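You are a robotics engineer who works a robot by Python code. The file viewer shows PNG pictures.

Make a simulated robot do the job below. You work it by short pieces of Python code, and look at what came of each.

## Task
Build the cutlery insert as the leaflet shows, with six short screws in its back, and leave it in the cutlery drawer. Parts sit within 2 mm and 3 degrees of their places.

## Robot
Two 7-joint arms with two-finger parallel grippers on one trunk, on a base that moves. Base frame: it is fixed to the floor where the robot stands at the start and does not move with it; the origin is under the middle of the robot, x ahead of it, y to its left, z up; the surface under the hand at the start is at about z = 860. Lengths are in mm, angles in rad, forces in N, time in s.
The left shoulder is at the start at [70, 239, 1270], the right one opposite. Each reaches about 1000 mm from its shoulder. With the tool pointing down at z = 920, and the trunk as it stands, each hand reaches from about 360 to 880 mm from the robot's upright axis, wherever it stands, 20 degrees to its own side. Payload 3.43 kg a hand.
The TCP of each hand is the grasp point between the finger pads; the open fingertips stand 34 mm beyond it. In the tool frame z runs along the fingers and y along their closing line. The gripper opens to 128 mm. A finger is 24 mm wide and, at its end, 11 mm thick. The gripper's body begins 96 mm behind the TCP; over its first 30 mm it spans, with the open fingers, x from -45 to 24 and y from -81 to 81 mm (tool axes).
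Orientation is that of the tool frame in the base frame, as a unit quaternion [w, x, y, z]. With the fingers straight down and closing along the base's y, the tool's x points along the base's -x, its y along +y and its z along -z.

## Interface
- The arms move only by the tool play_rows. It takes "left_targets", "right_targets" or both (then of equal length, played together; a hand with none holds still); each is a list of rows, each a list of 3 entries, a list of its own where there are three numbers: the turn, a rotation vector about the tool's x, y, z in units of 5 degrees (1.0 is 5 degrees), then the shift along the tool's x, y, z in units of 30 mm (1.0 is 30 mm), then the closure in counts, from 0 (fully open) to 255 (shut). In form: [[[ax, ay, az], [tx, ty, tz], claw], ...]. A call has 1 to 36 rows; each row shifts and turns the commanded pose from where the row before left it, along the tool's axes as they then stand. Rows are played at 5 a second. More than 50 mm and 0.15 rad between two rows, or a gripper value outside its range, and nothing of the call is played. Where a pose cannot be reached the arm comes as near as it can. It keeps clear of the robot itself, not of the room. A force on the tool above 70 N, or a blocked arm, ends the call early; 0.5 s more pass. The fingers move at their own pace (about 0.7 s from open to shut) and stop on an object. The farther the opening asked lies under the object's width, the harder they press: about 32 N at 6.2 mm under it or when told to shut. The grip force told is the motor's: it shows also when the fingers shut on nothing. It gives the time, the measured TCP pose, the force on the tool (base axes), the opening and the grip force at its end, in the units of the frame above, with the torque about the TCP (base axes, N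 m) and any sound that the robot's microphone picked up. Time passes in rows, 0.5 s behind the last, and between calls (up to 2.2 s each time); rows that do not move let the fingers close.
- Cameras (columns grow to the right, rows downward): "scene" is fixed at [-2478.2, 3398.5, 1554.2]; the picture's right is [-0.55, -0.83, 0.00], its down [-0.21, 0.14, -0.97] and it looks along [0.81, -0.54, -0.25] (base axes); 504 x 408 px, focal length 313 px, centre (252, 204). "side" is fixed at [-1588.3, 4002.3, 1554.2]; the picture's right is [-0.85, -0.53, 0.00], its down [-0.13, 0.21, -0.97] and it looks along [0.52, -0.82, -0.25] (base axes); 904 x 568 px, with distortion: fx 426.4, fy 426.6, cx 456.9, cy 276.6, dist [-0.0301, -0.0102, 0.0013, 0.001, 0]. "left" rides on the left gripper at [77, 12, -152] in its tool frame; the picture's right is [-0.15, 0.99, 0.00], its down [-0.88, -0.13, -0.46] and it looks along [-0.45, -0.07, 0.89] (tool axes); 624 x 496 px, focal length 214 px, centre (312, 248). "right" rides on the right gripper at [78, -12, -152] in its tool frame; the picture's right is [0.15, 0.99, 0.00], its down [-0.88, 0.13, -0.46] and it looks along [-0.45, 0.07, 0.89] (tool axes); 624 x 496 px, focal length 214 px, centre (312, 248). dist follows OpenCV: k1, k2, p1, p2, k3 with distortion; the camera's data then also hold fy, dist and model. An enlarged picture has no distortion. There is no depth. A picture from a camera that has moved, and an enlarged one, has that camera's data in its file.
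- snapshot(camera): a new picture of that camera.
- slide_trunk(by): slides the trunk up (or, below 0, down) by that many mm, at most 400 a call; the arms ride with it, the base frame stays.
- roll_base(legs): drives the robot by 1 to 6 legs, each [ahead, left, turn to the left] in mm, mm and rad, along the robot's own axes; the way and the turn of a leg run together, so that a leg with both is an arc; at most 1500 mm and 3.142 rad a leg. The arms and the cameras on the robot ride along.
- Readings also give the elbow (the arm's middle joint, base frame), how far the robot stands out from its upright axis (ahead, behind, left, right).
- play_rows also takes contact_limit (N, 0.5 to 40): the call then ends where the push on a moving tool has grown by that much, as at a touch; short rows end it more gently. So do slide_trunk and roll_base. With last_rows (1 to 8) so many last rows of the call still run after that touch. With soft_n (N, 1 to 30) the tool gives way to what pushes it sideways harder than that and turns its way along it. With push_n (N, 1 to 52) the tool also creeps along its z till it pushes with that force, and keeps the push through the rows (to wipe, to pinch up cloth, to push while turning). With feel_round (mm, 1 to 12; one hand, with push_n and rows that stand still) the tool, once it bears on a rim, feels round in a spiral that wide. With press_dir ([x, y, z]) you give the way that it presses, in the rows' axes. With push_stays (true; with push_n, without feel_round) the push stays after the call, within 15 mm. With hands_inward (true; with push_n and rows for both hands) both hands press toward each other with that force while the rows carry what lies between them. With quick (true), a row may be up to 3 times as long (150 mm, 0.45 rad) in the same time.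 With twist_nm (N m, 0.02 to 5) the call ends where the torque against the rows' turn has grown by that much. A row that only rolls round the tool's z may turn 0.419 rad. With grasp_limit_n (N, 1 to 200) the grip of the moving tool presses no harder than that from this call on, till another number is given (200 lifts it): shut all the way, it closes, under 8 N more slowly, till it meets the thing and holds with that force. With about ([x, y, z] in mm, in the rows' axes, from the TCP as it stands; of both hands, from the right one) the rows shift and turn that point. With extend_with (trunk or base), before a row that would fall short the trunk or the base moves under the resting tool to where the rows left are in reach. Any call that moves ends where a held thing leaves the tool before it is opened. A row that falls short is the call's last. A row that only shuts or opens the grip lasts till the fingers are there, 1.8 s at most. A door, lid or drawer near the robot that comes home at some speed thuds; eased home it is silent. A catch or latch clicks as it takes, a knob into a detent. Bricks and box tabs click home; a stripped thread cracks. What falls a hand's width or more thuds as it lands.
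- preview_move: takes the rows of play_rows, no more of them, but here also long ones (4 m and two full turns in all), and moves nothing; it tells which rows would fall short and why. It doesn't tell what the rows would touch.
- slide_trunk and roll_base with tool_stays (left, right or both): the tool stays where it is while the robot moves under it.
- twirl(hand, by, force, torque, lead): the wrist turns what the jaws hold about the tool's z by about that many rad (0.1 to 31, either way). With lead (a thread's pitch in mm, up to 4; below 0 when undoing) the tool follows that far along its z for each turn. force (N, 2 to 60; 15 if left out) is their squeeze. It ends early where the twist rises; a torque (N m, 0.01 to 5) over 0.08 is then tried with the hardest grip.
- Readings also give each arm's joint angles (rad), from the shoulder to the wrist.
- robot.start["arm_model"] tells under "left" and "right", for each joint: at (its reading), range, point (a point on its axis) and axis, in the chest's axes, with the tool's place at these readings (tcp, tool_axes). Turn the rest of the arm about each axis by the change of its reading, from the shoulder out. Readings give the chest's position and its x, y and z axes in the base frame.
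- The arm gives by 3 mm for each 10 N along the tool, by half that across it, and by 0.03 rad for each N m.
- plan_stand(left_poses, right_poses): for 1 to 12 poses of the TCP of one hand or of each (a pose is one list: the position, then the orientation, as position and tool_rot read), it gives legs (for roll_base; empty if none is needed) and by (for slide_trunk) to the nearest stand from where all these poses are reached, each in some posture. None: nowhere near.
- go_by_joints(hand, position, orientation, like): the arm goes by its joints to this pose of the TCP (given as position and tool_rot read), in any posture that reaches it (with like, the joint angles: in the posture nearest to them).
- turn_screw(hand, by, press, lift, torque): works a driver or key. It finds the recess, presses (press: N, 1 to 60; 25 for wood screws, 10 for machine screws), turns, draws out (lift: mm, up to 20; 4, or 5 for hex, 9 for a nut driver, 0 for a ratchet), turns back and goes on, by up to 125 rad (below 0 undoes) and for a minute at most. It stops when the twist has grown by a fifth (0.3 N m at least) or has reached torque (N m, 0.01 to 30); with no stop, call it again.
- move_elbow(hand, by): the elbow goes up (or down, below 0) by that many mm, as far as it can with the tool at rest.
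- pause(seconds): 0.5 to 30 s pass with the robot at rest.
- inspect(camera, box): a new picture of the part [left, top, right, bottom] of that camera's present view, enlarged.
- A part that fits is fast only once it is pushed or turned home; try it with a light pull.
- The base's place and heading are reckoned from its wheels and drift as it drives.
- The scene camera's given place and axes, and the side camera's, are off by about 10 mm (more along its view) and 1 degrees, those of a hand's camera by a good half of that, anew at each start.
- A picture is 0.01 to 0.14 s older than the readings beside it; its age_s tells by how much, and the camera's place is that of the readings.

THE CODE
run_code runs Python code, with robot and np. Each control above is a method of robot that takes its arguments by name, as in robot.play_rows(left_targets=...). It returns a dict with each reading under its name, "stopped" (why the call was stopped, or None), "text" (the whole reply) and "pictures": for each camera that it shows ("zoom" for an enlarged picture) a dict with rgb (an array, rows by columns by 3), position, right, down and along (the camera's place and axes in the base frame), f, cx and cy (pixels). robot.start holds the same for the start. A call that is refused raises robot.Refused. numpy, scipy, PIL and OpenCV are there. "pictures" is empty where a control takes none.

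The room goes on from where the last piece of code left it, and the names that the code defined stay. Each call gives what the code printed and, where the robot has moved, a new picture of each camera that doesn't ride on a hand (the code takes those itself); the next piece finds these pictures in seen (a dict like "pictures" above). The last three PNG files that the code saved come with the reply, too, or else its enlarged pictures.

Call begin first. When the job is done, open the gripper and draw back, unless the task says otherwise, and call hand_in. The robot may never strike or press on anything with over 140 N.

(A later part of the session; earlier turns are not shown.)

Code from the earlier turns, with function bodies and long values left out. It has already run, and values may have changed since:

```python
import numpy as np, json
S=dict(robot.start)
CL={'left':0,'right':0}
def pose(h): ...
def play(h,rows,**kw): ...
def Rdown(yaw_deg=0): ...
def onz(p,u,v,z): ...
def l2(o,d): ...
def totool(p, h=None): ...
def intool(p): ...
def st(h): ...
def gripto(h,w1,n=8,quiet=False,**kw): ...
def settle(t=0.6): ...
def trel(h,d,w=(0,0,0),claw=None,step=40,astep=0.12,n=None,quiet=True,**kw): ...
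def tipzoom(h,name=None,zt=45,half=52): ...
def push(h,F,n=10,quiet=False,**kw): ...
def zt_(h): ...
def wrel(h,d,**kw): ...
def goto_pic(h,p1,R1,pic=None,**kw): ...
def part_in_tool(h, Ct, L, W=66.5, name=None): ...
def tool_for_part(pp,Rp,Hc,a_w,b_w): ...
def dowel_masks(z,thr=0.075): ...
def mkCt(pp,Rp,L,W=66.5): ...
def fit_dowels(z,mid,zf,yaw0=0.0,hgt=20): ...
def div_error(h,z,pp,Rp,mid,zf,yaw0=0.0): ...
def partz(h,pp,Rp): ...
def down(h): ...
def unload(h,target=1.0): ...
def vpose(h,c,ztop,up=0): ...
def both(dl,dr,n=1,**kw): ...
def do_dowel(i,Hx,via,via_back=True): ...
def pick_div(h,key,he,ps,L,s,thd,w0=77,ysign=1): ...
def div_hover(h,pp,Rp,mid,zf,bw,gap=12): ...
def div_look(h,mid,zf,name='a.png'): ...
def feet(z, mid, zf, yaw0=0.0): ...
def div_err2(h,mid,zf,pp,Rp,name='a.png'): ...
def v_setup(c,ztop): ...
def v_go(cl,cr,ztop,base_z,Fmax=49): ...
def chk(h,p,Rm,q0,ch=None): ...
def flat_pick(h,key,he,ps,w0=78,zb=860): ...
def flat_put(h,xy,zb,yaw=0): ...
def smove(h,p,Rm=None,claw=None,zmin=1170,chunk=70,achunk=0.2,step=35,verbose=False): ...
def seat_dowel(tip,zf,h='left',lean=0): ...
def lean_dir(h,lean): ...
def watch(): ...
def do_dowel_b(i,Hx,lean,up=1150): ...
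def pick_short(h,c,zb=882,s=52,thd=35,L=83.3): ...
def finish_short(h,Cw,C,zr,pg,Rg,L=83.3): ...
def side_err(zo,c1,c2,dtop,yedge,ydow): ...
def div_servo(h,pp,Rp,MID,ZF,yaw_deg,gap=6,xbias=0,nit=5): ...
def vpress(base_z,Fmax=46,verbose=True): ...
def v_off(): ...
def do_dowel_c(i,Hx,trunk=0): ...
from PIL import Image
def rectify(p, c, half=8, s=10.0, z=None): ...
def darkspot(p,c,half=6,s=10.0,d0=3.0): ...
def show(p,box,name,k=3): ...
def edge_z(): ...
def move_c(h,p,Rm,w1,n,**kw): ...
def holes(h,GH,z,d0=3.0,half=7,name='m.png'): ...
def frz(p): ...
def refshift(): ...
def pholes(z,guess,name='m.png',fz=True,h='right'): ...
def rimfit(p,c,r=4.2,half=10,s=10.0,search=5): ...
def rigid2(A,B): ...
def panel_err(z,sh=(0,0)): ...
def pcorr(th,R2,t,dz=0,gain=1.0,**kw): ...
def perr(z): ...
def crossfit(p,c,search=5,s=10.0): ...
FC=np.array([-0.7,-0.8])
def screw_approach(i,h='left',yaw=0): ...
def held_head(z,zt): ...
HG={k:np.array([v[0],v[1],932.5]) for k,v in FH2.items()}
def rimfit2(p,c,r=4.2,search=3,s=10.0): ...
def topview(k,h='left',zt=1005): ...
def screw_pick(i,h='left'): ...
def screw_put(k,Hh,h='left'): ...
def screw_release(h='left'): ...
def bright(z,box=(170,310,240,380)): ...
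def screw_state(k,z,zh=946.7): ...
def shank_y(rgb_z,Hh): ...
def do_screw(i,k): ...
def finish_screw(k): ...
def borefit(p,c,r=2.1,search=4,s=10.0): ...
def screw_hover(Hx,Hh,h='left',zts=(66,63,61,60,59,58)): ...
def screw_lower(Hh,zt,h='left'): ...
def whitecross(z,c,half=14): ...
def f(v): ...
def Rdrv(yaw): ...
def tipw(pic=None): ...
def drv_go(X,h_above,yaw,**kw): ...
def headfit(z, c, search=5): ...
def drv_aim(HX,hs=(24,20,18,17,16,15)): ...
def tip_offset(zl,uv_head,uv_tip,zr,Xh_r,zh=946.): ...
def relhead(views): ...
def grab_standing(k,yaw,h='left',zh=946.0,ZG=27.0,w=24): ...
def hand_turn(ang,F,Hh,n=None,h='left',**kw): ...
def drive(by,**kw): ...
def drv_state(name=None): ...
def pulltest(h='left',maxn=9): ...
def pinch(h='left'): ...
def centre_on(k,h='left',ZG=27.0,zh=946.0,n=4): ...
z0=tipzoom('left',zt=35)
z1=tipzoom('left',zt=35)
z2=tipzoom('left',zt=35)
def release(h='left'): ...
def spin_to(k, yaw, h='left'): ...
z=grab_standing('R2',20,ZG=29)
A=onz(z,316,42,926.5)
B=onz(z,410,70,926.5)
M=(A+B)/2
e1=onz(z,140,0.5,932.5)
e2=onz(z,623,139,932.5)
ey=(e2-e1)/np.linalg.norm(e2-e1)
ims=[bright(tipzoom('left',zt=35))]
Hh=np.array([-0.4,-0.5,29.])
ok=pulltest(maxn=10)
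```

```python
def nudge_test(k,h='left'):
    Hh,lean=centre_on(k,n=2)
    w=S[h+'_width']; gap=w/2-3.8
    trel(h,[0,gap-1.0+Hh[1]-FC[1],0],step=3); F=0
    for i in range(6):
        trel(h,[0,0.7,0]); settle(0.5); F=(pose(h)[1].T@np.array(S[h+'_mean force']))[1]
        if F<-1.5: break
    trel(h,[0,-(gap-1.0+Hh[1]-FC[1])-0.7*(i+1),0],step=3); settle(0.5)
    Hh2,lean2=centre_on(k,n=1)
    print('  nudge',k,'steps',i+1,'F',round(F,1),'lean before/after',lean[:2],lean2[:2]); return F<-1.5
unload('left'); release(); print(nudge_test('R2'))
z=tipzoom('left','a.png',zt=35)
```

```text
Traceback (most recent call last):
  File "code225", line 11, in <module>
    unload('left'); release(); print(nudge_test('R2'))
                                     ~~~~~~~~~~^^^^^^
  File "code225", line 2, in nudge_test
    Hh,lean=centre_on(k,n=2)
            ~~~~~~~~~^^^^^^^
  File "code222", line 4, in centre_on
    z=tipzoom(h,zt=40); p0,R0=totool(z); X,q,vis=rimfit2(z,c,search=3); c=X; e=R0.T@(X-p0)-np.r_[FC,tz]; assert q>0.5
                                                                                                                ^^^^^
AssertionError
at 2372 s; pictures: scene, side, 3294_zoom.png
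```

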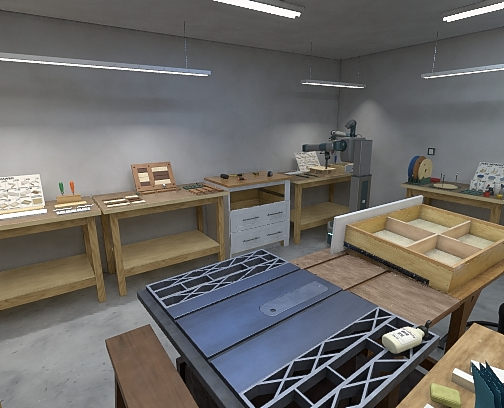

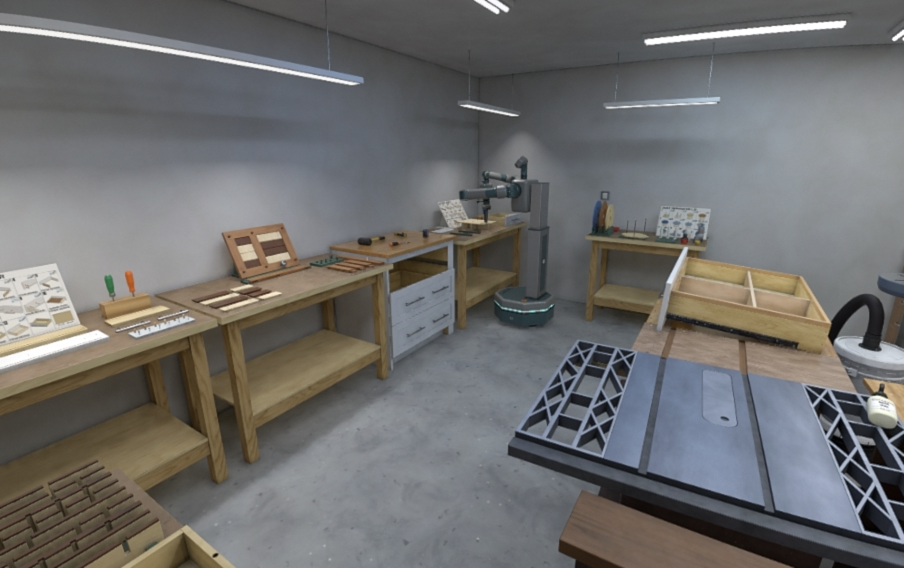

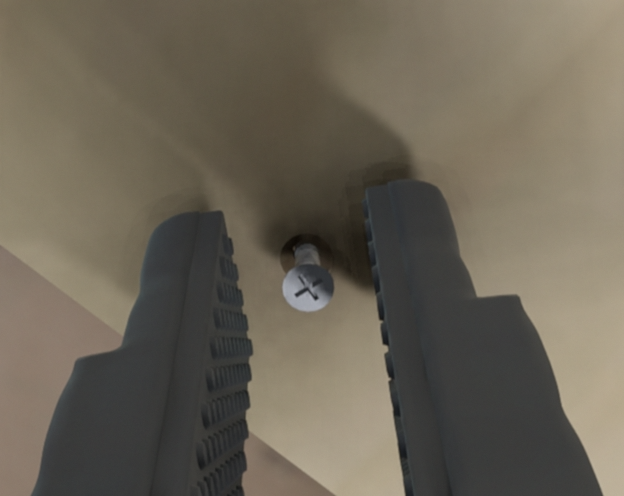

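```python
def nudge_test(k,h='left'):
    z=tipzoom(h,zt=40); p0,R0=totool(z); Xh,q,a=crossfit(z,np.r_[HG[k][:2],946.],5); Hh=R0.T@(Xh-p0)
    gap=S[h+'_width']/2-3.8+Hh[1]-FC[1]
    trel(h,[0,gap-0.5,0],step=3); F=0
    for i in range(5):
        trel(h,[0,0.7,0]); settle(0.5); F=(pose(h)[1].T@np.array(S[h+'_mean force']))[1]
        if F<-1.5: break
    trel(h,[0,-(gap-0.5)-0.7*(i+1),0],step=3); settle(0.5)
    z=tipzoom(h,'a.png',zt=40); X2,q2,a=crossfit(z,Xh,5)
    print('  nudge',k,'steps',i+1,'F',round(F,1),'head',Hh,q,'moved',(X2-Xh)[:2],q2); return F<-1.5
print(nudge_test('R2'))
```

```text
nudge R2 steps 1 F -2.0 head [-1.72 -0.76 29.21] 0.76 moved [ 0.1 -0.9] 0.82
True
at 2376 s; pictures: scene, side, a.png
```

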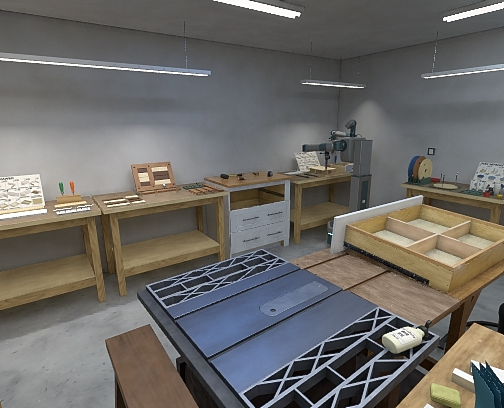

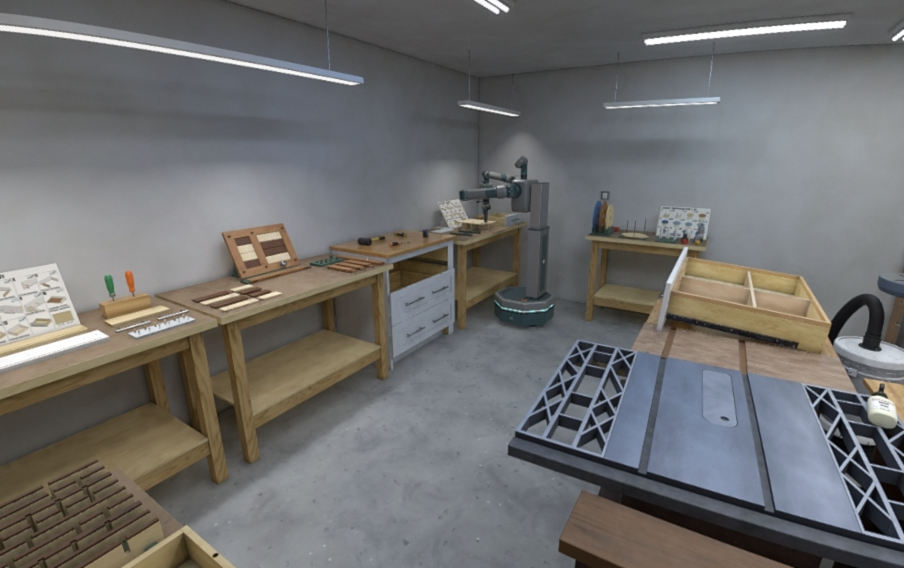

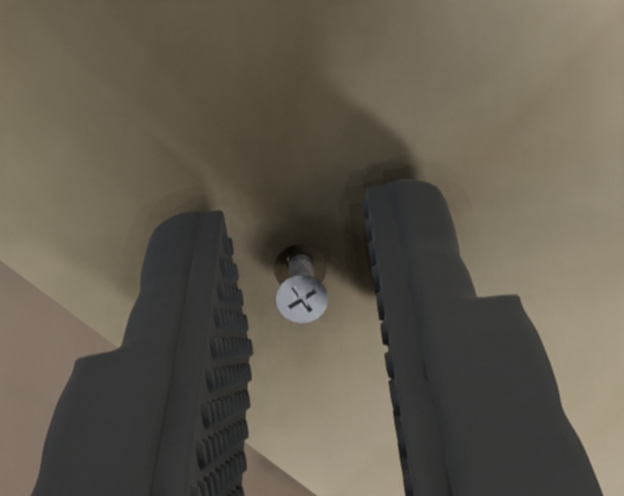

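```python
def go_yaw(yaw,h='left'):
    p0,R0=pose(h)
    if p0[2]<1003: r=trel(h,[0,0,p0[2]-1008],step=8,contact_limit=3); assert not r['stopped']
    p0,R0=pose(h); cur=np.degrees(np.arctan2(-R0[0,1],R0[1,1])); d=np.radians((yaw-cur)%360)
    if S[h+'_joint angles'][6]+d>2.9: d-=2*np.pi
    n=int(np.ceil(abs(d)/0.25))
    if n: play(h,[[[0,0,float(-d/n/np.radians(5))],[0,0,0],CL[h]]]*n)
def start_screw(k,yaw=10):
    go_yaw(yaw); grab_standing(k,yaw,ZG=28.5)
    for it in range(3):
        Hh,lean=centre_on(k,ZG=28.5,n=1 if it==0 else 3)
        if abs(lean[0])<1.4 and abs(lean[1])<1.4: break
        pinch(); trel('left',[-lean[0],0,0.3],step=0.8); release()
    ims=[bright(tipzoom('left',zt=35))]
    pinch(); Hc=np.array([Hh[0],-0.5,29.])
    r=push('left',12,6,quiet=True); ims.append(bright(tipzoom('left',zt=35)))
    r=hand_turn(2.2,12,Hc); ims.append(bright(tipzoom('left',zt=35)))
    unload('left'); trel('left',[0,0,-2]); release(); trel('left',[0,0,-3]); ims.append(bright(tipzoom('left',zt=35)))
    ok=nudge_test(k); print(k,'started',ok)
    return ok,np.hstack(ims)
ok1,i1=start_screw('S2')
ok2,i2=start_screw('S1')
Image.fromarray(np.vstack([i1,i2])).resize((1120,560),Image.BICUBIC).save('b.png')
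```

```text
hole [567.6  285.12 932.5 ] 0.99 0.42 e [ 0.99  0.92 18.89]
  hole [566.71 284.14 932.5 ] 1.0 0.49 e [-0.63 -0.2   1.23]
  hole [566.97 283.79 932.5 ] 0.99 0.5 e [-0.31  0.03  1.29]
  head-hole [-2.8 -0.3] 0.68 in tool [ 1.81 -0.54 29.8 ]
  e [-0.31  0.03  1.29] head-hole [-2.8 -0.3] 0.68 head [ 1.81 -0.53 29.8 ]
  pinch 6.4 [1.48, -0.9, 0.18]
  e [ 0.19  0.38 -0.92] head-hole [ 0.7 -1.1] 0.96 head [-1.   -1.57 27.57]
  pinch 6.4 [1.1, -0.31, 2.08]
t=2411.9 stop=None
 left p=[566.8, 284.9, 966.0] z=[-0.004, -0.0, -1.0] y=[0.897, -0.442, -0.004] F=[-4.2, -0.6, 11.0] T=[0.01, 0.12, 0.01] w=6.7 g=26.3
 extra {'left_mean force': [-3.89, -1.23, 10.18], 'right_mean force': [0.04, -0.08, -0.83]}
-0.637
  nudge S2 steps 3 F -1.7 head [-0.3  -1.61 27.62] 0.89 moved [0.1 0. ] 0.88
S2 started True
  hole [676.41 276.68 932.5 ] 0.99 0.66 e [-0.21  2.17 17.22]
  hole [677.89 275.84 932.5 ] 0.99 0.7 e [ 0.97 -0.42  0.89]
  hole [676.87 276.37 932.5 ] 0.99 0.7 e [0.67 0.97 1.43]
  hole [677.21 277.04 932.5 ] 1.0 0.7 e [-0.68 -0.17  0.54]
  head-hole [-0.3 -1.5] 0.85 in tool [-0.8  -2.48 29.05]
  e [-0.65 -0.2   0.54] head-hole [-0.3 -1.5] 0.85 head [-0.76 -2.51 29.05]
  pinch 7.0 [-0.38, 0.55, 0.25]
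  e [-0.03  0.7  -0.32] head-hole [0.  0.7] 0.88 head [-0.82  0.52 28.18]
  pinch 6.8 [0.55, -0.66, -0.08]
t=2461.1 stop=None
 left p=[677.8, 274.7, 970.1] z=[0.0, -0.012, -1.0] y=[0.897, -0.442, 0.005] F=[1.0, -1.2, 11.1] T=[-0.06, -0.02, 0.0] w=6.1 g=22.1
 extra {'left_mean force': [0.45, -0.77, 11.39], 'right_mean force': [0.07, 0.4, -0.96]}
-0.948
  nudge S1 steps 3 F -1.6 head [-1.95 -1.53 31.79] 0.85 moved [-0.4 -0.9] 0.86
S1 started True
at 2474 s; pictures: scene, side, a.png, b.png
```

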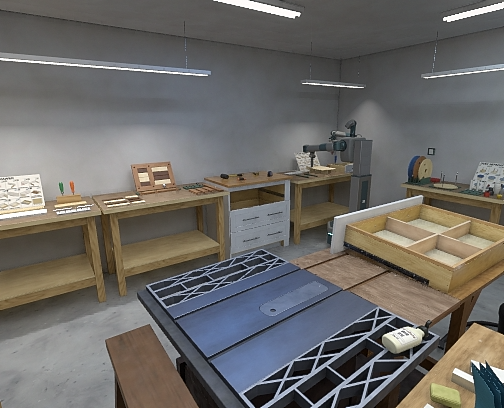

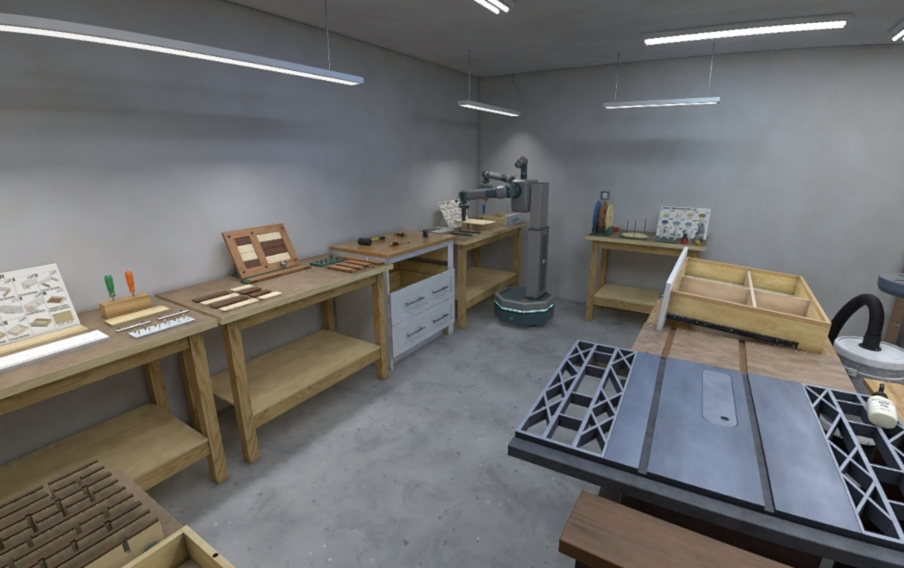

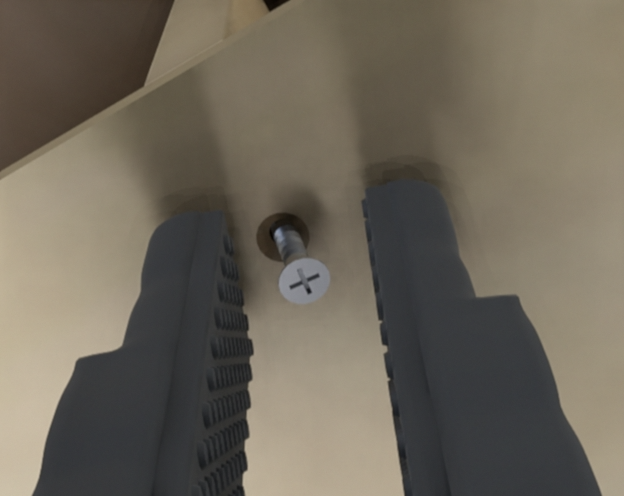

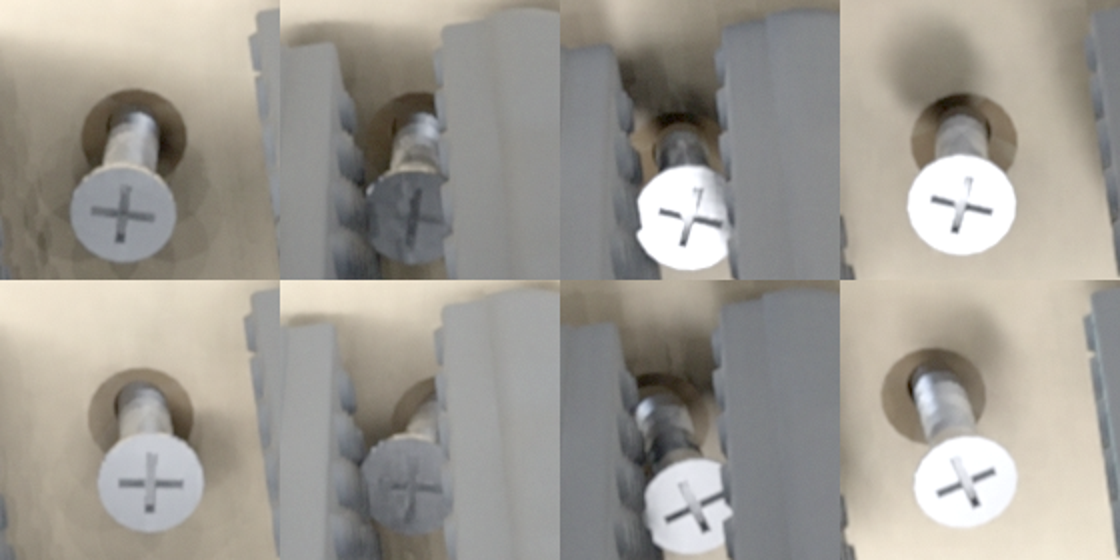

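```python
def start_screw(k,yaw=10):
    go_yaw(yaw); grab_standing(k,yaw,ZG=28.0)
    for it in range(3):
        Hh,lean=centre_on(k,ZG=28.0,n=1 if it==0 else 3)
        if abs(lean[0])<1.3 and abs(lean[1])<1.6: break
        pinch(); trel('left',[-lean[0],0,0.3],step=0.8); release()
    z=tipzoom('left',zt=35); ims=[bright(z)]; p0,R0=totool(z); X=HG[k]; Xt0=R0.T@(X-p0)
    pinch(); Hc=np.array([Hh[0],-0.5,29.]); pref=(pose('left')[0]+p0)/2
    r=push('left',11,6,quiet=True)
    for it in range(3):
        z=tipzoom('left',zt=35); p1,R1=totool(z); X1,q,vis=rimfit2(z,X,search=3); Xt=R1.T@(X1-p1)
        Xh,qh=held_head(z,R1.T[2]@(np.r_[X[:2],946.]-p1))
        d_pic=(Xt-Xh)[:2]; d_read=(R1.T@(pref-p1))[:2]+(Xt0[:2]-[Hh[0],FC[1]])
        print('  under load: pic',d_pic,q,vis,qh,'read',d_read)
        d=d_pic if (q>0.6 and vis>0.2 and qh>0.45 and np.linalg.norm(d_pic-d_read)<2.5) else d_read
        if np.abs(d).max()<0.9: break
        rows=[[[0,0,0],[float(d[0]*0.75/90),float(d[1]*0.75/90),0],CL['left']]]*3+[[[0,0,0],[0,0,0],CL['left']]]*2
        play('left',rows,push_n=11)
    ims.append(bright(z))
    r=hand_turn(2.2,12,Hc); ims.append(bright(tipzoom('left',zt=35)))
    unload('left'); trel('left',[0,0,-2]); release(); trel('left',[0,0,-3]); z=tipzoom('left',zt=35); ims.append(bright(z))
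    X,Xh=screw_state(k,z,946.)
    ok=nudge_test(k); z=tipzoom('left',zt=35); ims.append(bright(z)); X,Xh=screw_state(k,z,946.); print(k,'started',ok)
    return ok,np.hstack(ims)
ok2,i2=start_screw('S1')
Image.fromarray(i2).resize((1400,280),Image.BICUBIC).save('b.png')
```

```text
hole [678.35 275.38 932.5 ] 0.99 0.81 e [ 0.03  0.42 19.65]
  hole [678.04 277.13 932.5 ] 0.99 0.81 e [-1.17  0.24  1.51]
  hole [677.85 276.06 932.5 ] 0.99 0.81 e [0.4  0.66 1.2 ]
  hole [677.77 277.1  932.5 ] 0.94 0.82 e [ 0.71 -0.26  0.33]
  hole [677.86 277.05 932.5 ] 0.94 0.82 e [ 0.63 -0.33  0.33]
  head-hole [ 1.7 -3.3] 0.92 in tool [-1.21 -4.69 28.34]
  e [ 0.49 -0.44  0.33] head-hole [ 1.5 -3.2] 0.93 head [-1.17 -4.67 28.34]
  pinch 6.5 [0.52, -0.33, 0.04]
  e [-0.16  0.2  -0.22] head-hole [ 0.2 -0.4] 0.93 head [-1.09 -1.03 27.78]
  pinch 6.6 [-0.85, 0.4, 0.01]
  under load: pic [0.28 2.05] 0.96 0.32 0.79 read [0.26 2.42]
  under load: pic [0.46 0.84] 0.77 0.38 0.91 read [0.74 0.43]
t=2510.4 stop=None
 left p=[676.9, 277.8, 965.7] z=[0.003, -0.001, -1.0] y=[0.901, -0.434, 0.003] F=[-1.8, -0.8, 12.9] T=[0.04, 0.04, 0.06] w=6.5 g=24.7
 extra {'left_mean force': [-1.86, -0.64, 11.15], 'right_mean force': [0.16, -0.06, -0.9]}
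-0.942
S1 hole [677.64 275.15 932.5 ] 0.99 0.64 head-hole [1.5 0.3] 0.83 height if upright 11.1 cam off [43.16 64.73]
  nudge S1 steps 5 F -0.6 head [-1.   -0.16 25.94] 0.82 moved [-0.1 -0.7] 0.92
S1 hole [676.73 276.11 932.5 ] 0.99 0.74 head-hole [ 2.2 -1.4] 0.94 height if upright 13.6 cam off [42.36 65.38]
S1 started False
at 2526 s; pictures: scene, side, a.png, b.png
```

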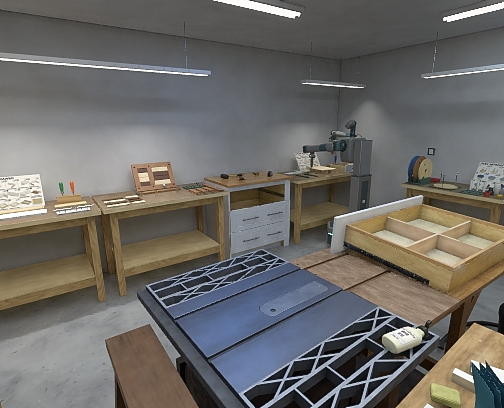

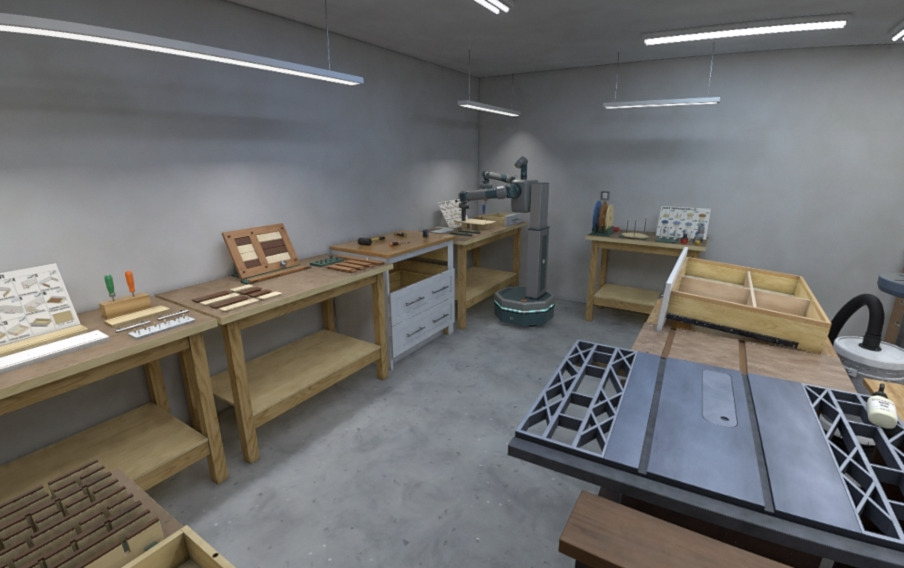

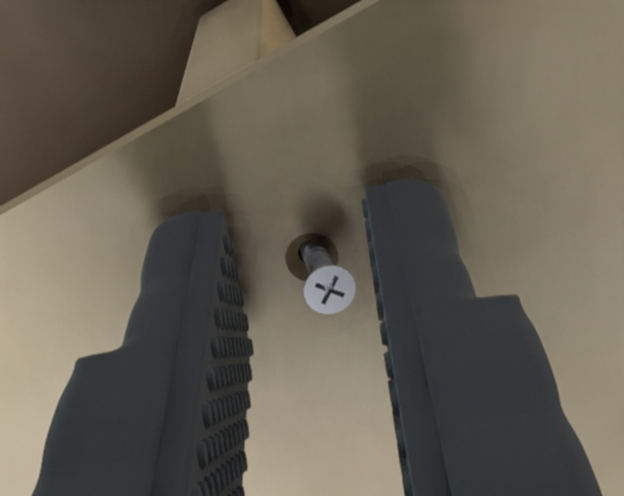

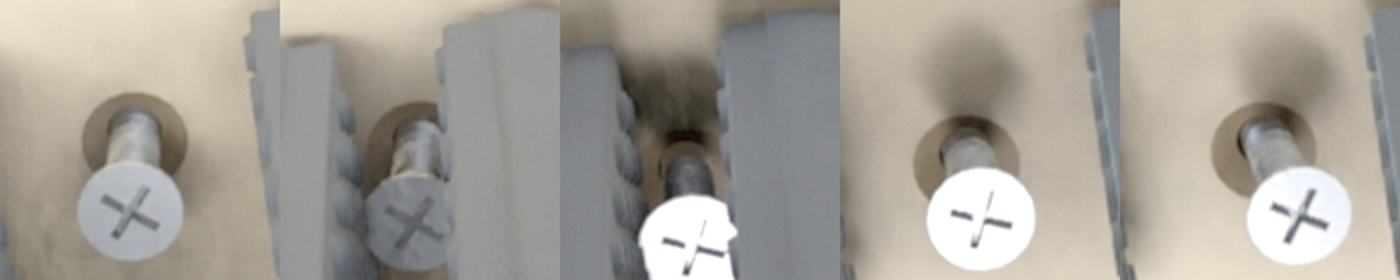

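```python
z=tipzoom('left',zt=40); X,q,vis=rimfit2(z,HG['S1'],search=3)
A=onz(z,176,107,926.5); B=onz(z,257,63,926.5); M=(A+B)/2; e1=onz(z,0,213,932.5); e2=onz(z,378,0,932.5); ey=(e2-e1)/np.linalg.norm(e2-e1)
print('width',np.linalg.norm(A-B),'mid - hole along the edge',(M-X)@ey,'edge dir',ey,'across',np.cross(ey,M-X)[2],'panel edge',np.cross(ey,e1-X)[2])
Image.fromarray(z['rgb'][20:150,140:310]).resize((850,650),Image.BICUBIC).save('a.png')
```

```text
width 14.409883059750362 mid - hole along the edge -0.06935289923539881 edge dir [ 0.99 -0.11  0.  ] across 29.871828882417073 panel edge 30.31304479059968
at 2526 s; pictures: a.png
```

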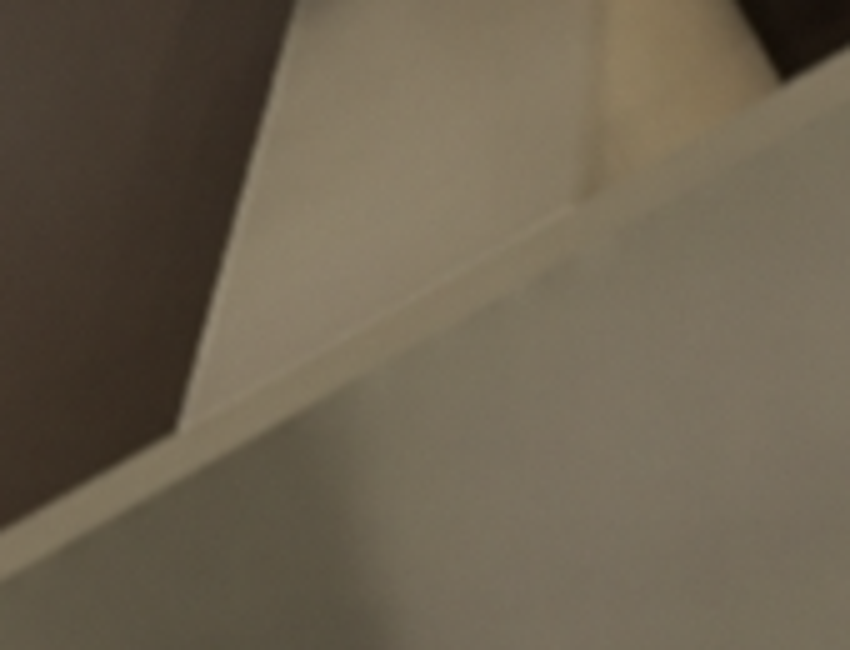

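```python
def prep_screw(k,yaw,ZG=29.0):
    go_yaw(yaw); grab_standing(k,yaw,ZG=ZG)
    for it in range(4):
        Hh,lean=centre_on(k,ZG=ZG,n=1 if it==0 else 3)
        if abs(lean[0])<1.2 and abs(lean[1])<1.6: break
        pinch(); trel('left',[-lean[0],0,0.3],step=0.8); release()
    return Hh
def lean_now(k):
    z=tipzoom('left',zt=35); p1,R1=totool(z); X=HG[k]; X1,q,vis=rimfit2(z,X,search=3); Xt=R1.T@(X1-p1)
    Xh,qh,a=crossfit(intool(z),np.array([FC[0],FC[1],Xt[2]-13.2]),3.5)
    return z,(Xt-Xh)[:2],(q>0.6 and vis>0.2 and qh>0.45),a,Xh
def turn_start(k,F=8,steps=7,da=0.6):
    pinch(); ims=[]; push('left',F,5,quiet=True)
    for i in range(steps+1):
        z,d,good,a,Xh=lean_now(k); ims.append(bright(z))
        print('  ',i,'hole-head',d,good,'cross',a,'head',Xh,'F',S['left_mean force'],'Tz',S['left_wrist_torque'][2])
        if i==steps or zt_('left')<966.5: break
        d=np.clip(d*0.6,-1.2,1.2) if good else np.zeros(2)
        rows=[[[0,0,0],[float(d[0]/30),float(d[1]/30),0],CL['left']]]+[[[0,0,float(da/4/np.radians(5))],[0,0,0],CL['left']]]*4+[[[0,0,0],[0,0,0],CL['left']]]*2
        r=play('left',rows,push_n=F,about=[float(np.clip(Xh[0],-2,1)),-0.7,29.]); assert not r['stopped'],r['stopped']
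    unload('left'); trel('left',[0,0,-1]); release(); trel('left',[0,0,-2]); z=tipzoom('left',zt=35); ims.append(bright(z))
    screw_state(k,z,946.)
    ok=nudge_test(k); z=tipzoom('left',zt=35); ims.append(bright(z)); screw_state(k,z,946.)
    while len(ims)<10: ims.append(ims[0]*0)
    Image.fromarray(np.vstack([np.hstack(ims[:5]),np.hstack(ims[5:10])])).resize((1400,560),Image.BICUBIC).save('b.png')
    return ok
Hh=prep_screw('S1',60); st('left'); print(turn_start('S1'))
```

```text
hole [678.45 278.22 932.5 ] 0.99 0.74 e [ 0.02  0.71 18.13]
  hole [678.78 277.6  932.5 ] 0.99 0.77 e [0.29 0.81 2.18]
  hole [679.09 276.59 932.5 ] 0.99 0.77 e [ 0.25 -0.83  1.03]
  hole [680.04 277.49 932.5 ] 0.99 0.78 e [ 0.04 -0.17  0.47]
  head-hole [ 2.3 -1.1] 0.88 in tool [-0.84 -3.57 29.48]
  e [-0.12 -0.33  0.47] head-hole [ 2.1 -1.2] 0.88 head [-0.81 -3.6  29.48]
  pinch 6.2 [0.89, -0.37, 0.43]
  e [-0.88 -0.33 -0.51] head-hole [0.2 0.3] 0.92 head [-1.99 -1.16 28.5 ]
  q [1.372, 0.291, -1.4, 1.384, 1.356, -1.641, 2.121] elbow [481.9, 561.6, 1197.3] out [747.0, 299.0, 408.0, 601.0]
  pinch 6.5 [1.36, -0.14, 0.48]
   0 hole-head [0.85 1.12] False cross 29.999999999999996 head [-1.5  -0.9  27.76] F [0.28, 0.54, 6.58] Tz 0.01
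   1 hole-head [0.4  0.02] True cross 22.5 head [-1.6  -0.8  25.54] F [-1.08, 0.12, 6.39] Tz 0.04
   2 hole-head [ 0.07 -0.4 ] True cross 0.0 head [-1.   -0.8  22.38] F [-0.27, -0.36, 5.75] Tz 0.05
   3 hole-head [-0.28 -0.15] True cross 75.0 head [ 0.4  -0.7  21.27] F [-0.4, -1.53, 7.52] Tz 0.03
S1 hole [677.61 276.71 932.5 ] 0.97 0.71 head-hole [-0.1  0.2] 0.94 height if upright 13.0 cam off [-49.45  60.16]
  nudge S1 steps 1 F -3.2 head [-0.42 -0.69 23.61] 0.92 moved [-0.3  1.1] 0.93
S1 hole [677.29 277.91 932.5 ] 0.98 0.71 head-hole [-0.1  0.1] 0.92 height if upright 13.2 cam off [-47.24  59.16]
True
at 2570 s; pictures: scene, side, a.png, b.png
```

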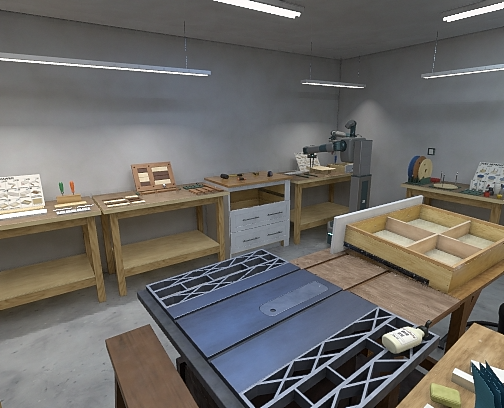

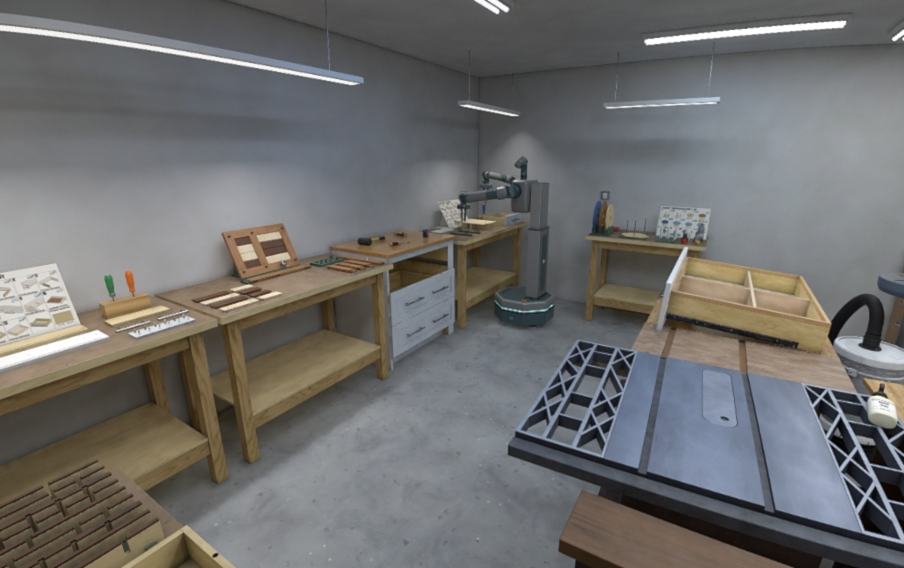

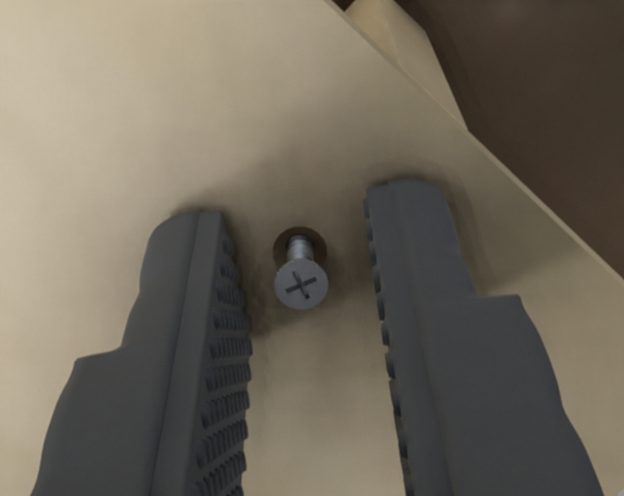

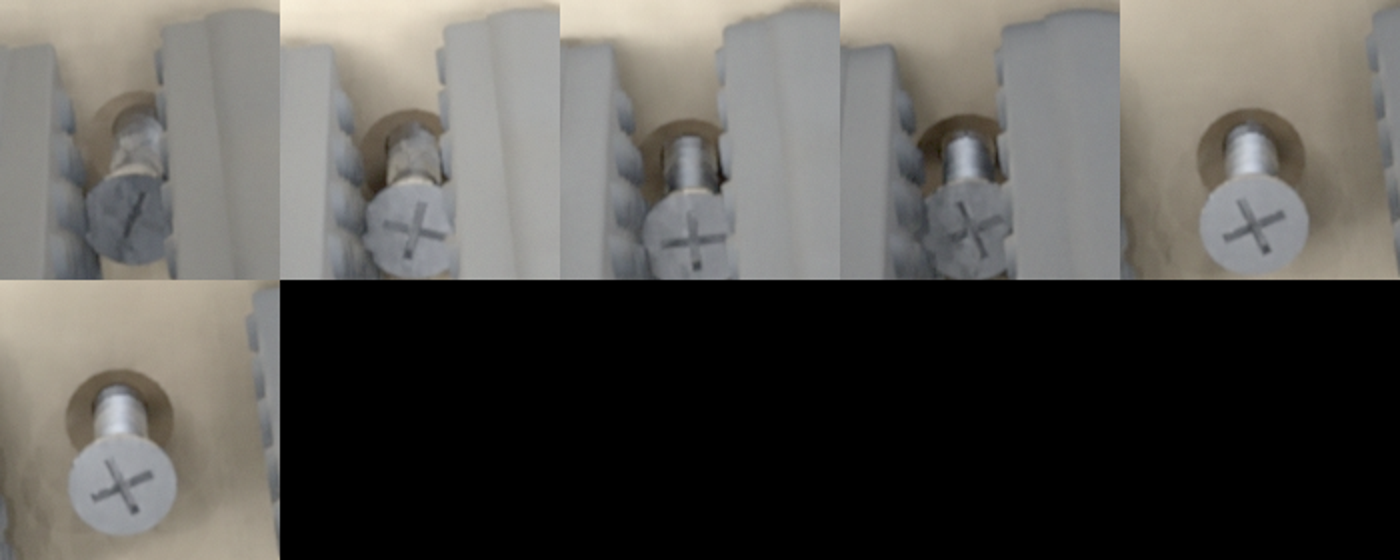

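```python
smove('right',[580,-170,1170],Rdown(-90),zmin=1250); st('right')
Hh=prep_screw('L1',50); st('left'); print(turn_start('L1'))
```

```text
q [1.737, 1.026, -1.429, 1.744, -1.436, 1.833, -0.836] elbow [310.1, -361.1, 1316.6] out [741.0, 299.0, 410.0, 668.0]
  hole [621.78  93.31 932.5 ] 0.99 0.72 e [-3.5   3.21 17.67]
  hole [622.23  93.03 932.5 ] 0.98 0.74 e [-1.47  0.21 -0.22]
  hole [620.97  93.73 932.5 ] 0.99 0.73 e [-0.77 -0.4   2.79]
  hole [622.97  94.46 932.5 ] 0.98 0.74 e [-0.09 -1.03  0.1 ]
  hole [622.71  93.87 932.5 ] 0.99 0.73 e [ 0.57 -0.36  0.1 ]
  head-hole [0.5 0. ] 0.93 in tool [-0.42 -1.53 29.1 ]
  e [ 0.61 -0.32  0.1 ] head-hole [0.6 0. ] 0.94 head [-0.44 -1.57 29.1 ]
  q [1.349, -0.059, -1.391, 1.237, 1.297, -1.67, 2.143] elbow [485.6, 409.1, 1186.1] out [689.0, 299.0, 300.0, 669.0]
  pinch 6.2 [0.8, -0.56, 0.58]
   0 hole-head [-2.62  3.67] True cross 22.5 head [ 2.4  -4.3  27.74] F [0.96, 0.37, 6.82] Tz -0.01
   1 hole-head [0.6  0.26] True cross 45.0 head [-0.2  -0.8  26.28] F [-0.77, -1.51, 7.1] Tz 0.02
   2 hole-head [ 0.4  -0.02] True cross 14.999999999999998 head [ 0.1  -0.8  23.86] F [0.05, -2.37, 6.4] Tz -0.02
   3 hole-head [ 0.65 -0.65] True cross 0.0 head [-1.2  -0.7  21.04] F [-1.17, -1.2, 6.3] Tz -0.02
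L1 hole [622.13  91.67 932.5 ] 0.97 0.77 head-hole [ 0.4 -0.2] 0.95 height if upright 14.3 cam off [-37.73  70.73]
  nudge L1 steps 4 F -2.2 head [-3.78 -2.03 23.5 ] 0.95 moved [0.4 0.2] 0.96
L1 hole [622.42  91.78 932.5 ] 0.97 0.77 head-hole [ 0.4 -0.1] 0.96 height if upright 14.1 cam off [-38.12  71.72]
True
at 2610 s; pictures: scene, side, a.png, b.png
```

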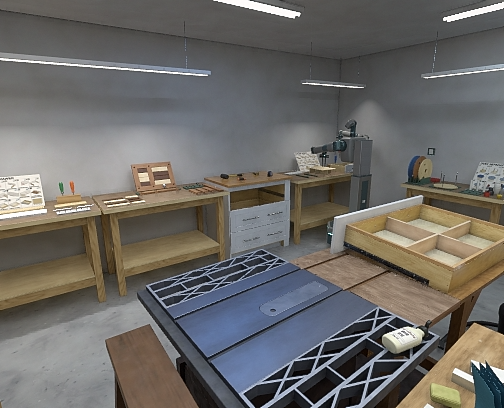

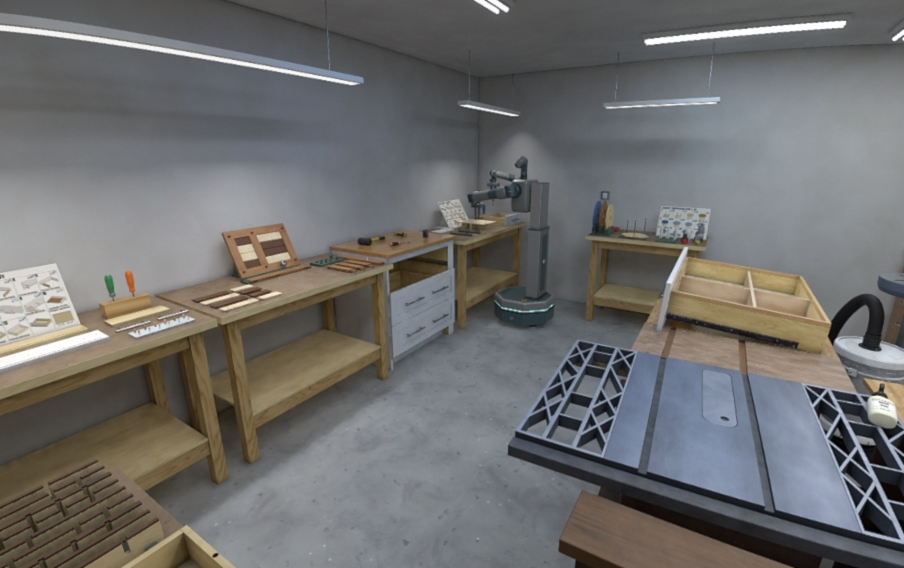

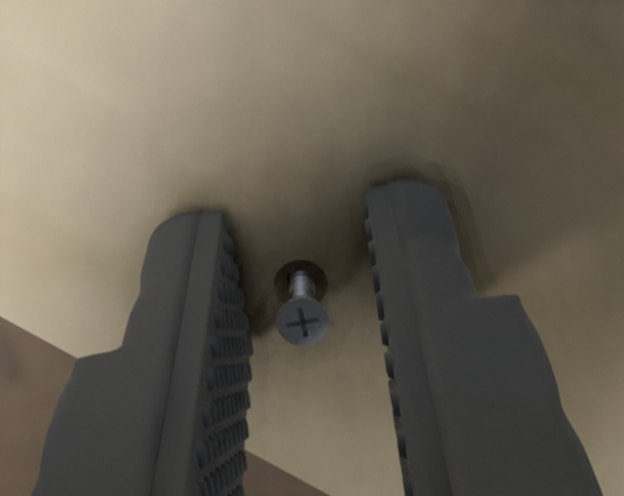

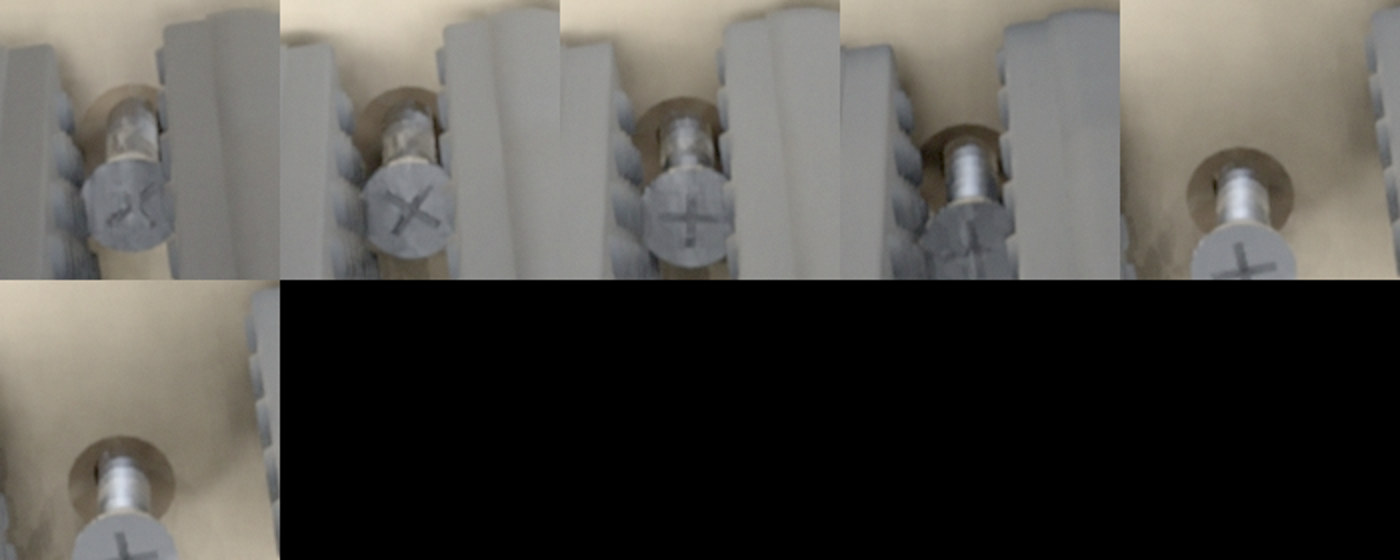

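```python
Hh=prep_screw('L2',20); st('left'); print(turn_start('L2'))
```

```text
hole [514.    99.56 932.5 ] 0.99 0.67 e [-3.22  3.49 17.94]
  hole [513.99 101.57 932.5 ] 0.99 0.67 e [-0.43 -0.22  2.38]
  hole [512.77 101.06 932.5 ] 1.0 0.67 e [-0.76  0.13  0.25]
  hole [512.86 101.16 932.5 ] 1.0 0.67 e [-0.74  0.13  0.35]
  hole [514.44 101.64 932.5 ] 1.0 0.67 e [-0.27  0.04  1.66]
  hole [514.13 101.33 932.5 ] 0.99 0.67 e [ 0.76 -0.03  0.64]
  head-hole [-1.5  1.8] 0.89 in tool [ 0.89  1.33 29.64]
  e [ 0.19 -0.36 -0.59] head-hole [-1.6  1.8] 0.89 head [ 0.42  1.04 28.4 ]
  pinch 6.7 [0.15, -2.15, 0.29]
  e [ 0.61 -0.24 -1.18] head-hole [-0.7  0.9] 0.92 head [ 0.31  0.04 27.82]
  q [1.337, 0.019, -1.452, 1.644, 1.342, -1.695, 1.948] elbow [486.4, 441.9, 1175.1] out [647.0, 299.0, 300.0, 668.0]
  pinch 6.5 [-0.03, -1.3, 0.13]
   0 hole-head [-1.2   0.42] True cross 29.999999999999996 head [ 0.9  -0.7  27.39] F [0.08, -1.62, 6.59] Tz 0.0
   1 hole-head [2.98 1.38] True cross 22.5 head [ 1.4  -0.9  26.69] F [-0.11, -1.23, 5.72] Tz 0.04
   2 hole-head [4.51 4.25] True cross 0.0 head [-3.5  -3.8  21.19] F [-1.1, -1.51, 5.27] Tz 0.05
   3 hole-head [-1.51 -1.3 ] False cross 82.5 head [-0.4  -0.6  21.17] F [-5.42, -1.53, 7.79] Tz 0.05
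L2 hole [512.81 102.5  932.5 ] 0.99 0.71 head-hole [0.2 0.2] 0.91 height if upright 13.0 cam off [ 2.62 77.93]
  nudge L2 steps 4 F -2.2 head [-0.69 -1.7  23.46] 0.91 moved [-1.6 -0.8] 0.92
L2 hole [511.2  101.91 932.5 ] 0.99 0.72 head-hole [0.3 0. ] 0.91 height if upright 13.5 cam off [ 2.12 78.51]
True
at 2663 s; pictures: scene, side, a.png, b.png
```

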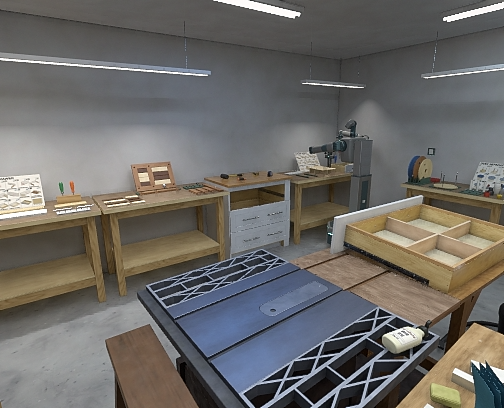

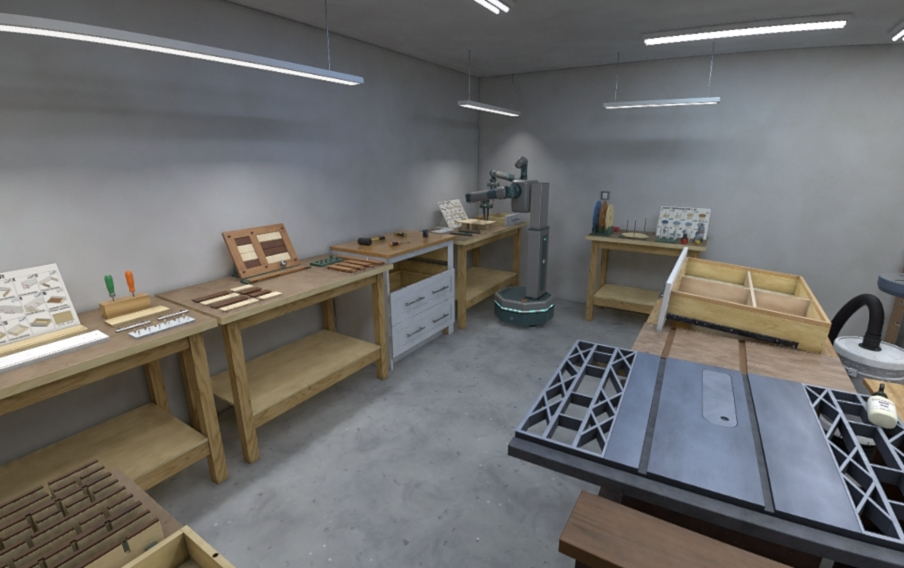

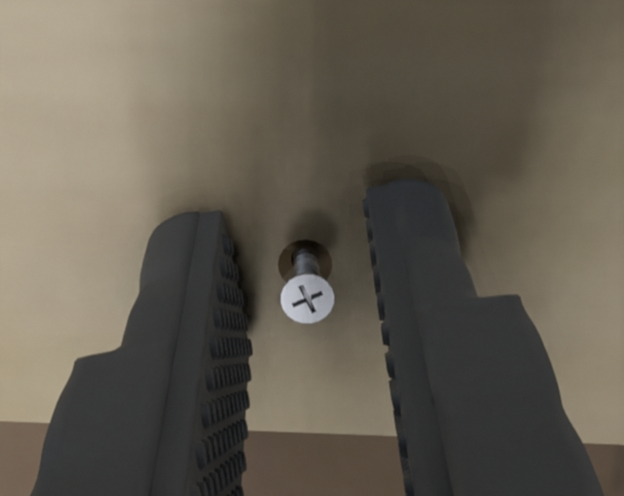

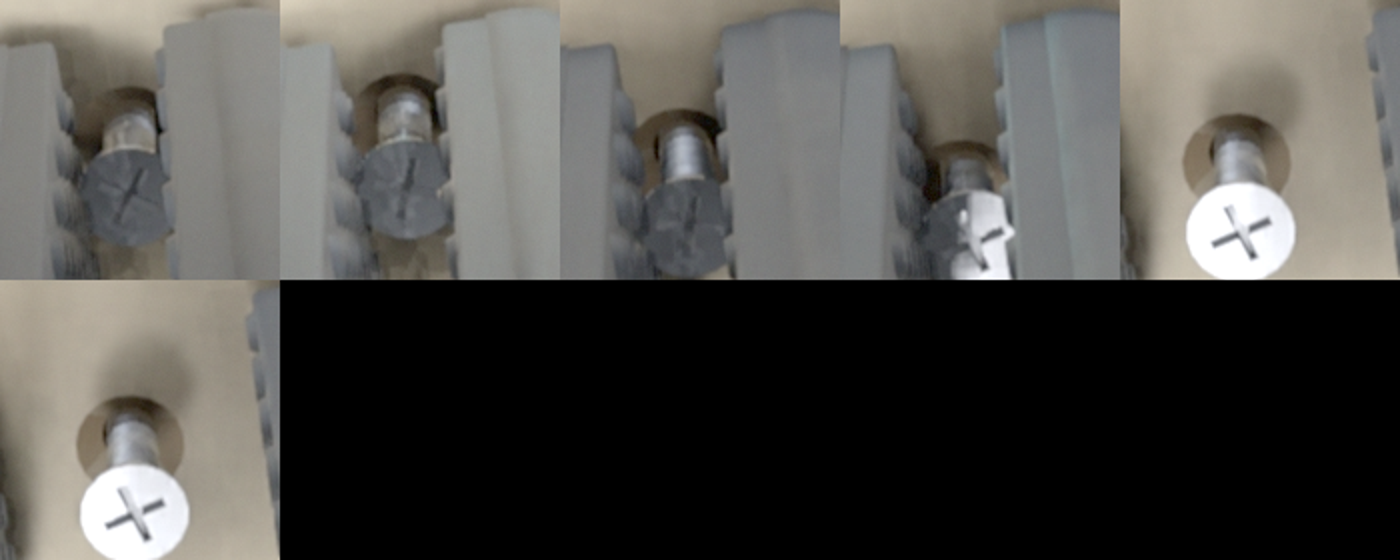

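```python
ims=[]
for k in ('R2','S2'):
    go_yaw(10); grab_standing(k,10,ZG=27,w=20); z=tipzoom('left',zt=35); ims.append(bright(z))
    ok=nudge_test(k); z=tipzoom('left',zt=35); ims.append(bright(z)); screw_state(k,z,946.)
go_yaw(0)
Image.fromarray(np.hstack(ims)).resize((1120,280),Image.BICUBIC).save('b.png')
```

```text
hole [444.98 237.82 932.5 ] 0.97 0.71 e [-2.83  4.43 18.46]
  hole [444.46 239.31 932.5 ] 0.93 0.73 e [-2.08  0.74  2.51]
  hole [446.07 239.2  932.5 ] 0.99 0.73 e [-0.07  0.16  2.37]
  hole [444.09 238.59 932.5 ] 0.94 0.75 e [ 0.28  0.09 -2.26]
  hole [445.64 239.18 932.5 ] 0.99 0.73 e [-1.25  0.07  2.36]
  hole [445.86 239.25 932.5 ] 0.93 0.73 e [ 0.44 -0.12 -0.5 ]
  head-hole [ 0.4 -0.1] 0.95 in tool [-0.6  -1.13 26.5 ]
  nudge R2 steps 2 F -2.1 head [-0.6  -1.13 26.5 ] 0.95 moved [-0.9  0.3] 0.96
R2 hole [444.93 239.19 932.5 ] 0.96 0.74 head-hole [0.4 0.3] 0.96 height if upright 14.4 cam off [-77.23  -0.86]
  hole [571.19 288.9  932.5 ] 1.0 0.69 e [-3.26  4.26 19.81]
  hole [570.07 288.38 932.5 ] 0.99 0.73 e [-1.05  1.53  1.24]
  hole [569.89 289.51 932.5 ] 1.0 0.71 e [-0.61 -0.11  2.21]
  hole [569.81 287.79 932.5 ] 0.99 0.72 e [ 0.14  0.53 -1.13]
  hole [569.91 288.09 932.5 ] 0.99 0.71 e [ 1.19  0.08 -0.05]
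  hole [570.86 288.36 932.5 ] 1.0 0.71 e [-0.59 -0.8  -0.3 ]
  head-hole [-0.2  0.5] 0.95 in tool [-1.26 -1.07 26.7 ]
  nudge S2 steps 3 F -1.8 head [-0.48  0.05 26.99] 0.95 moved [-0.9  0.4] 0.95
S2 hole [569.7  289.01 932.5 ] 0.99 0.72 head-hole [0.  0.5] 0.95 height if upright 13.6 cam off [-77.37  -4.05]
at 2706 s; pictures: scene, side, a.png, b.png
```

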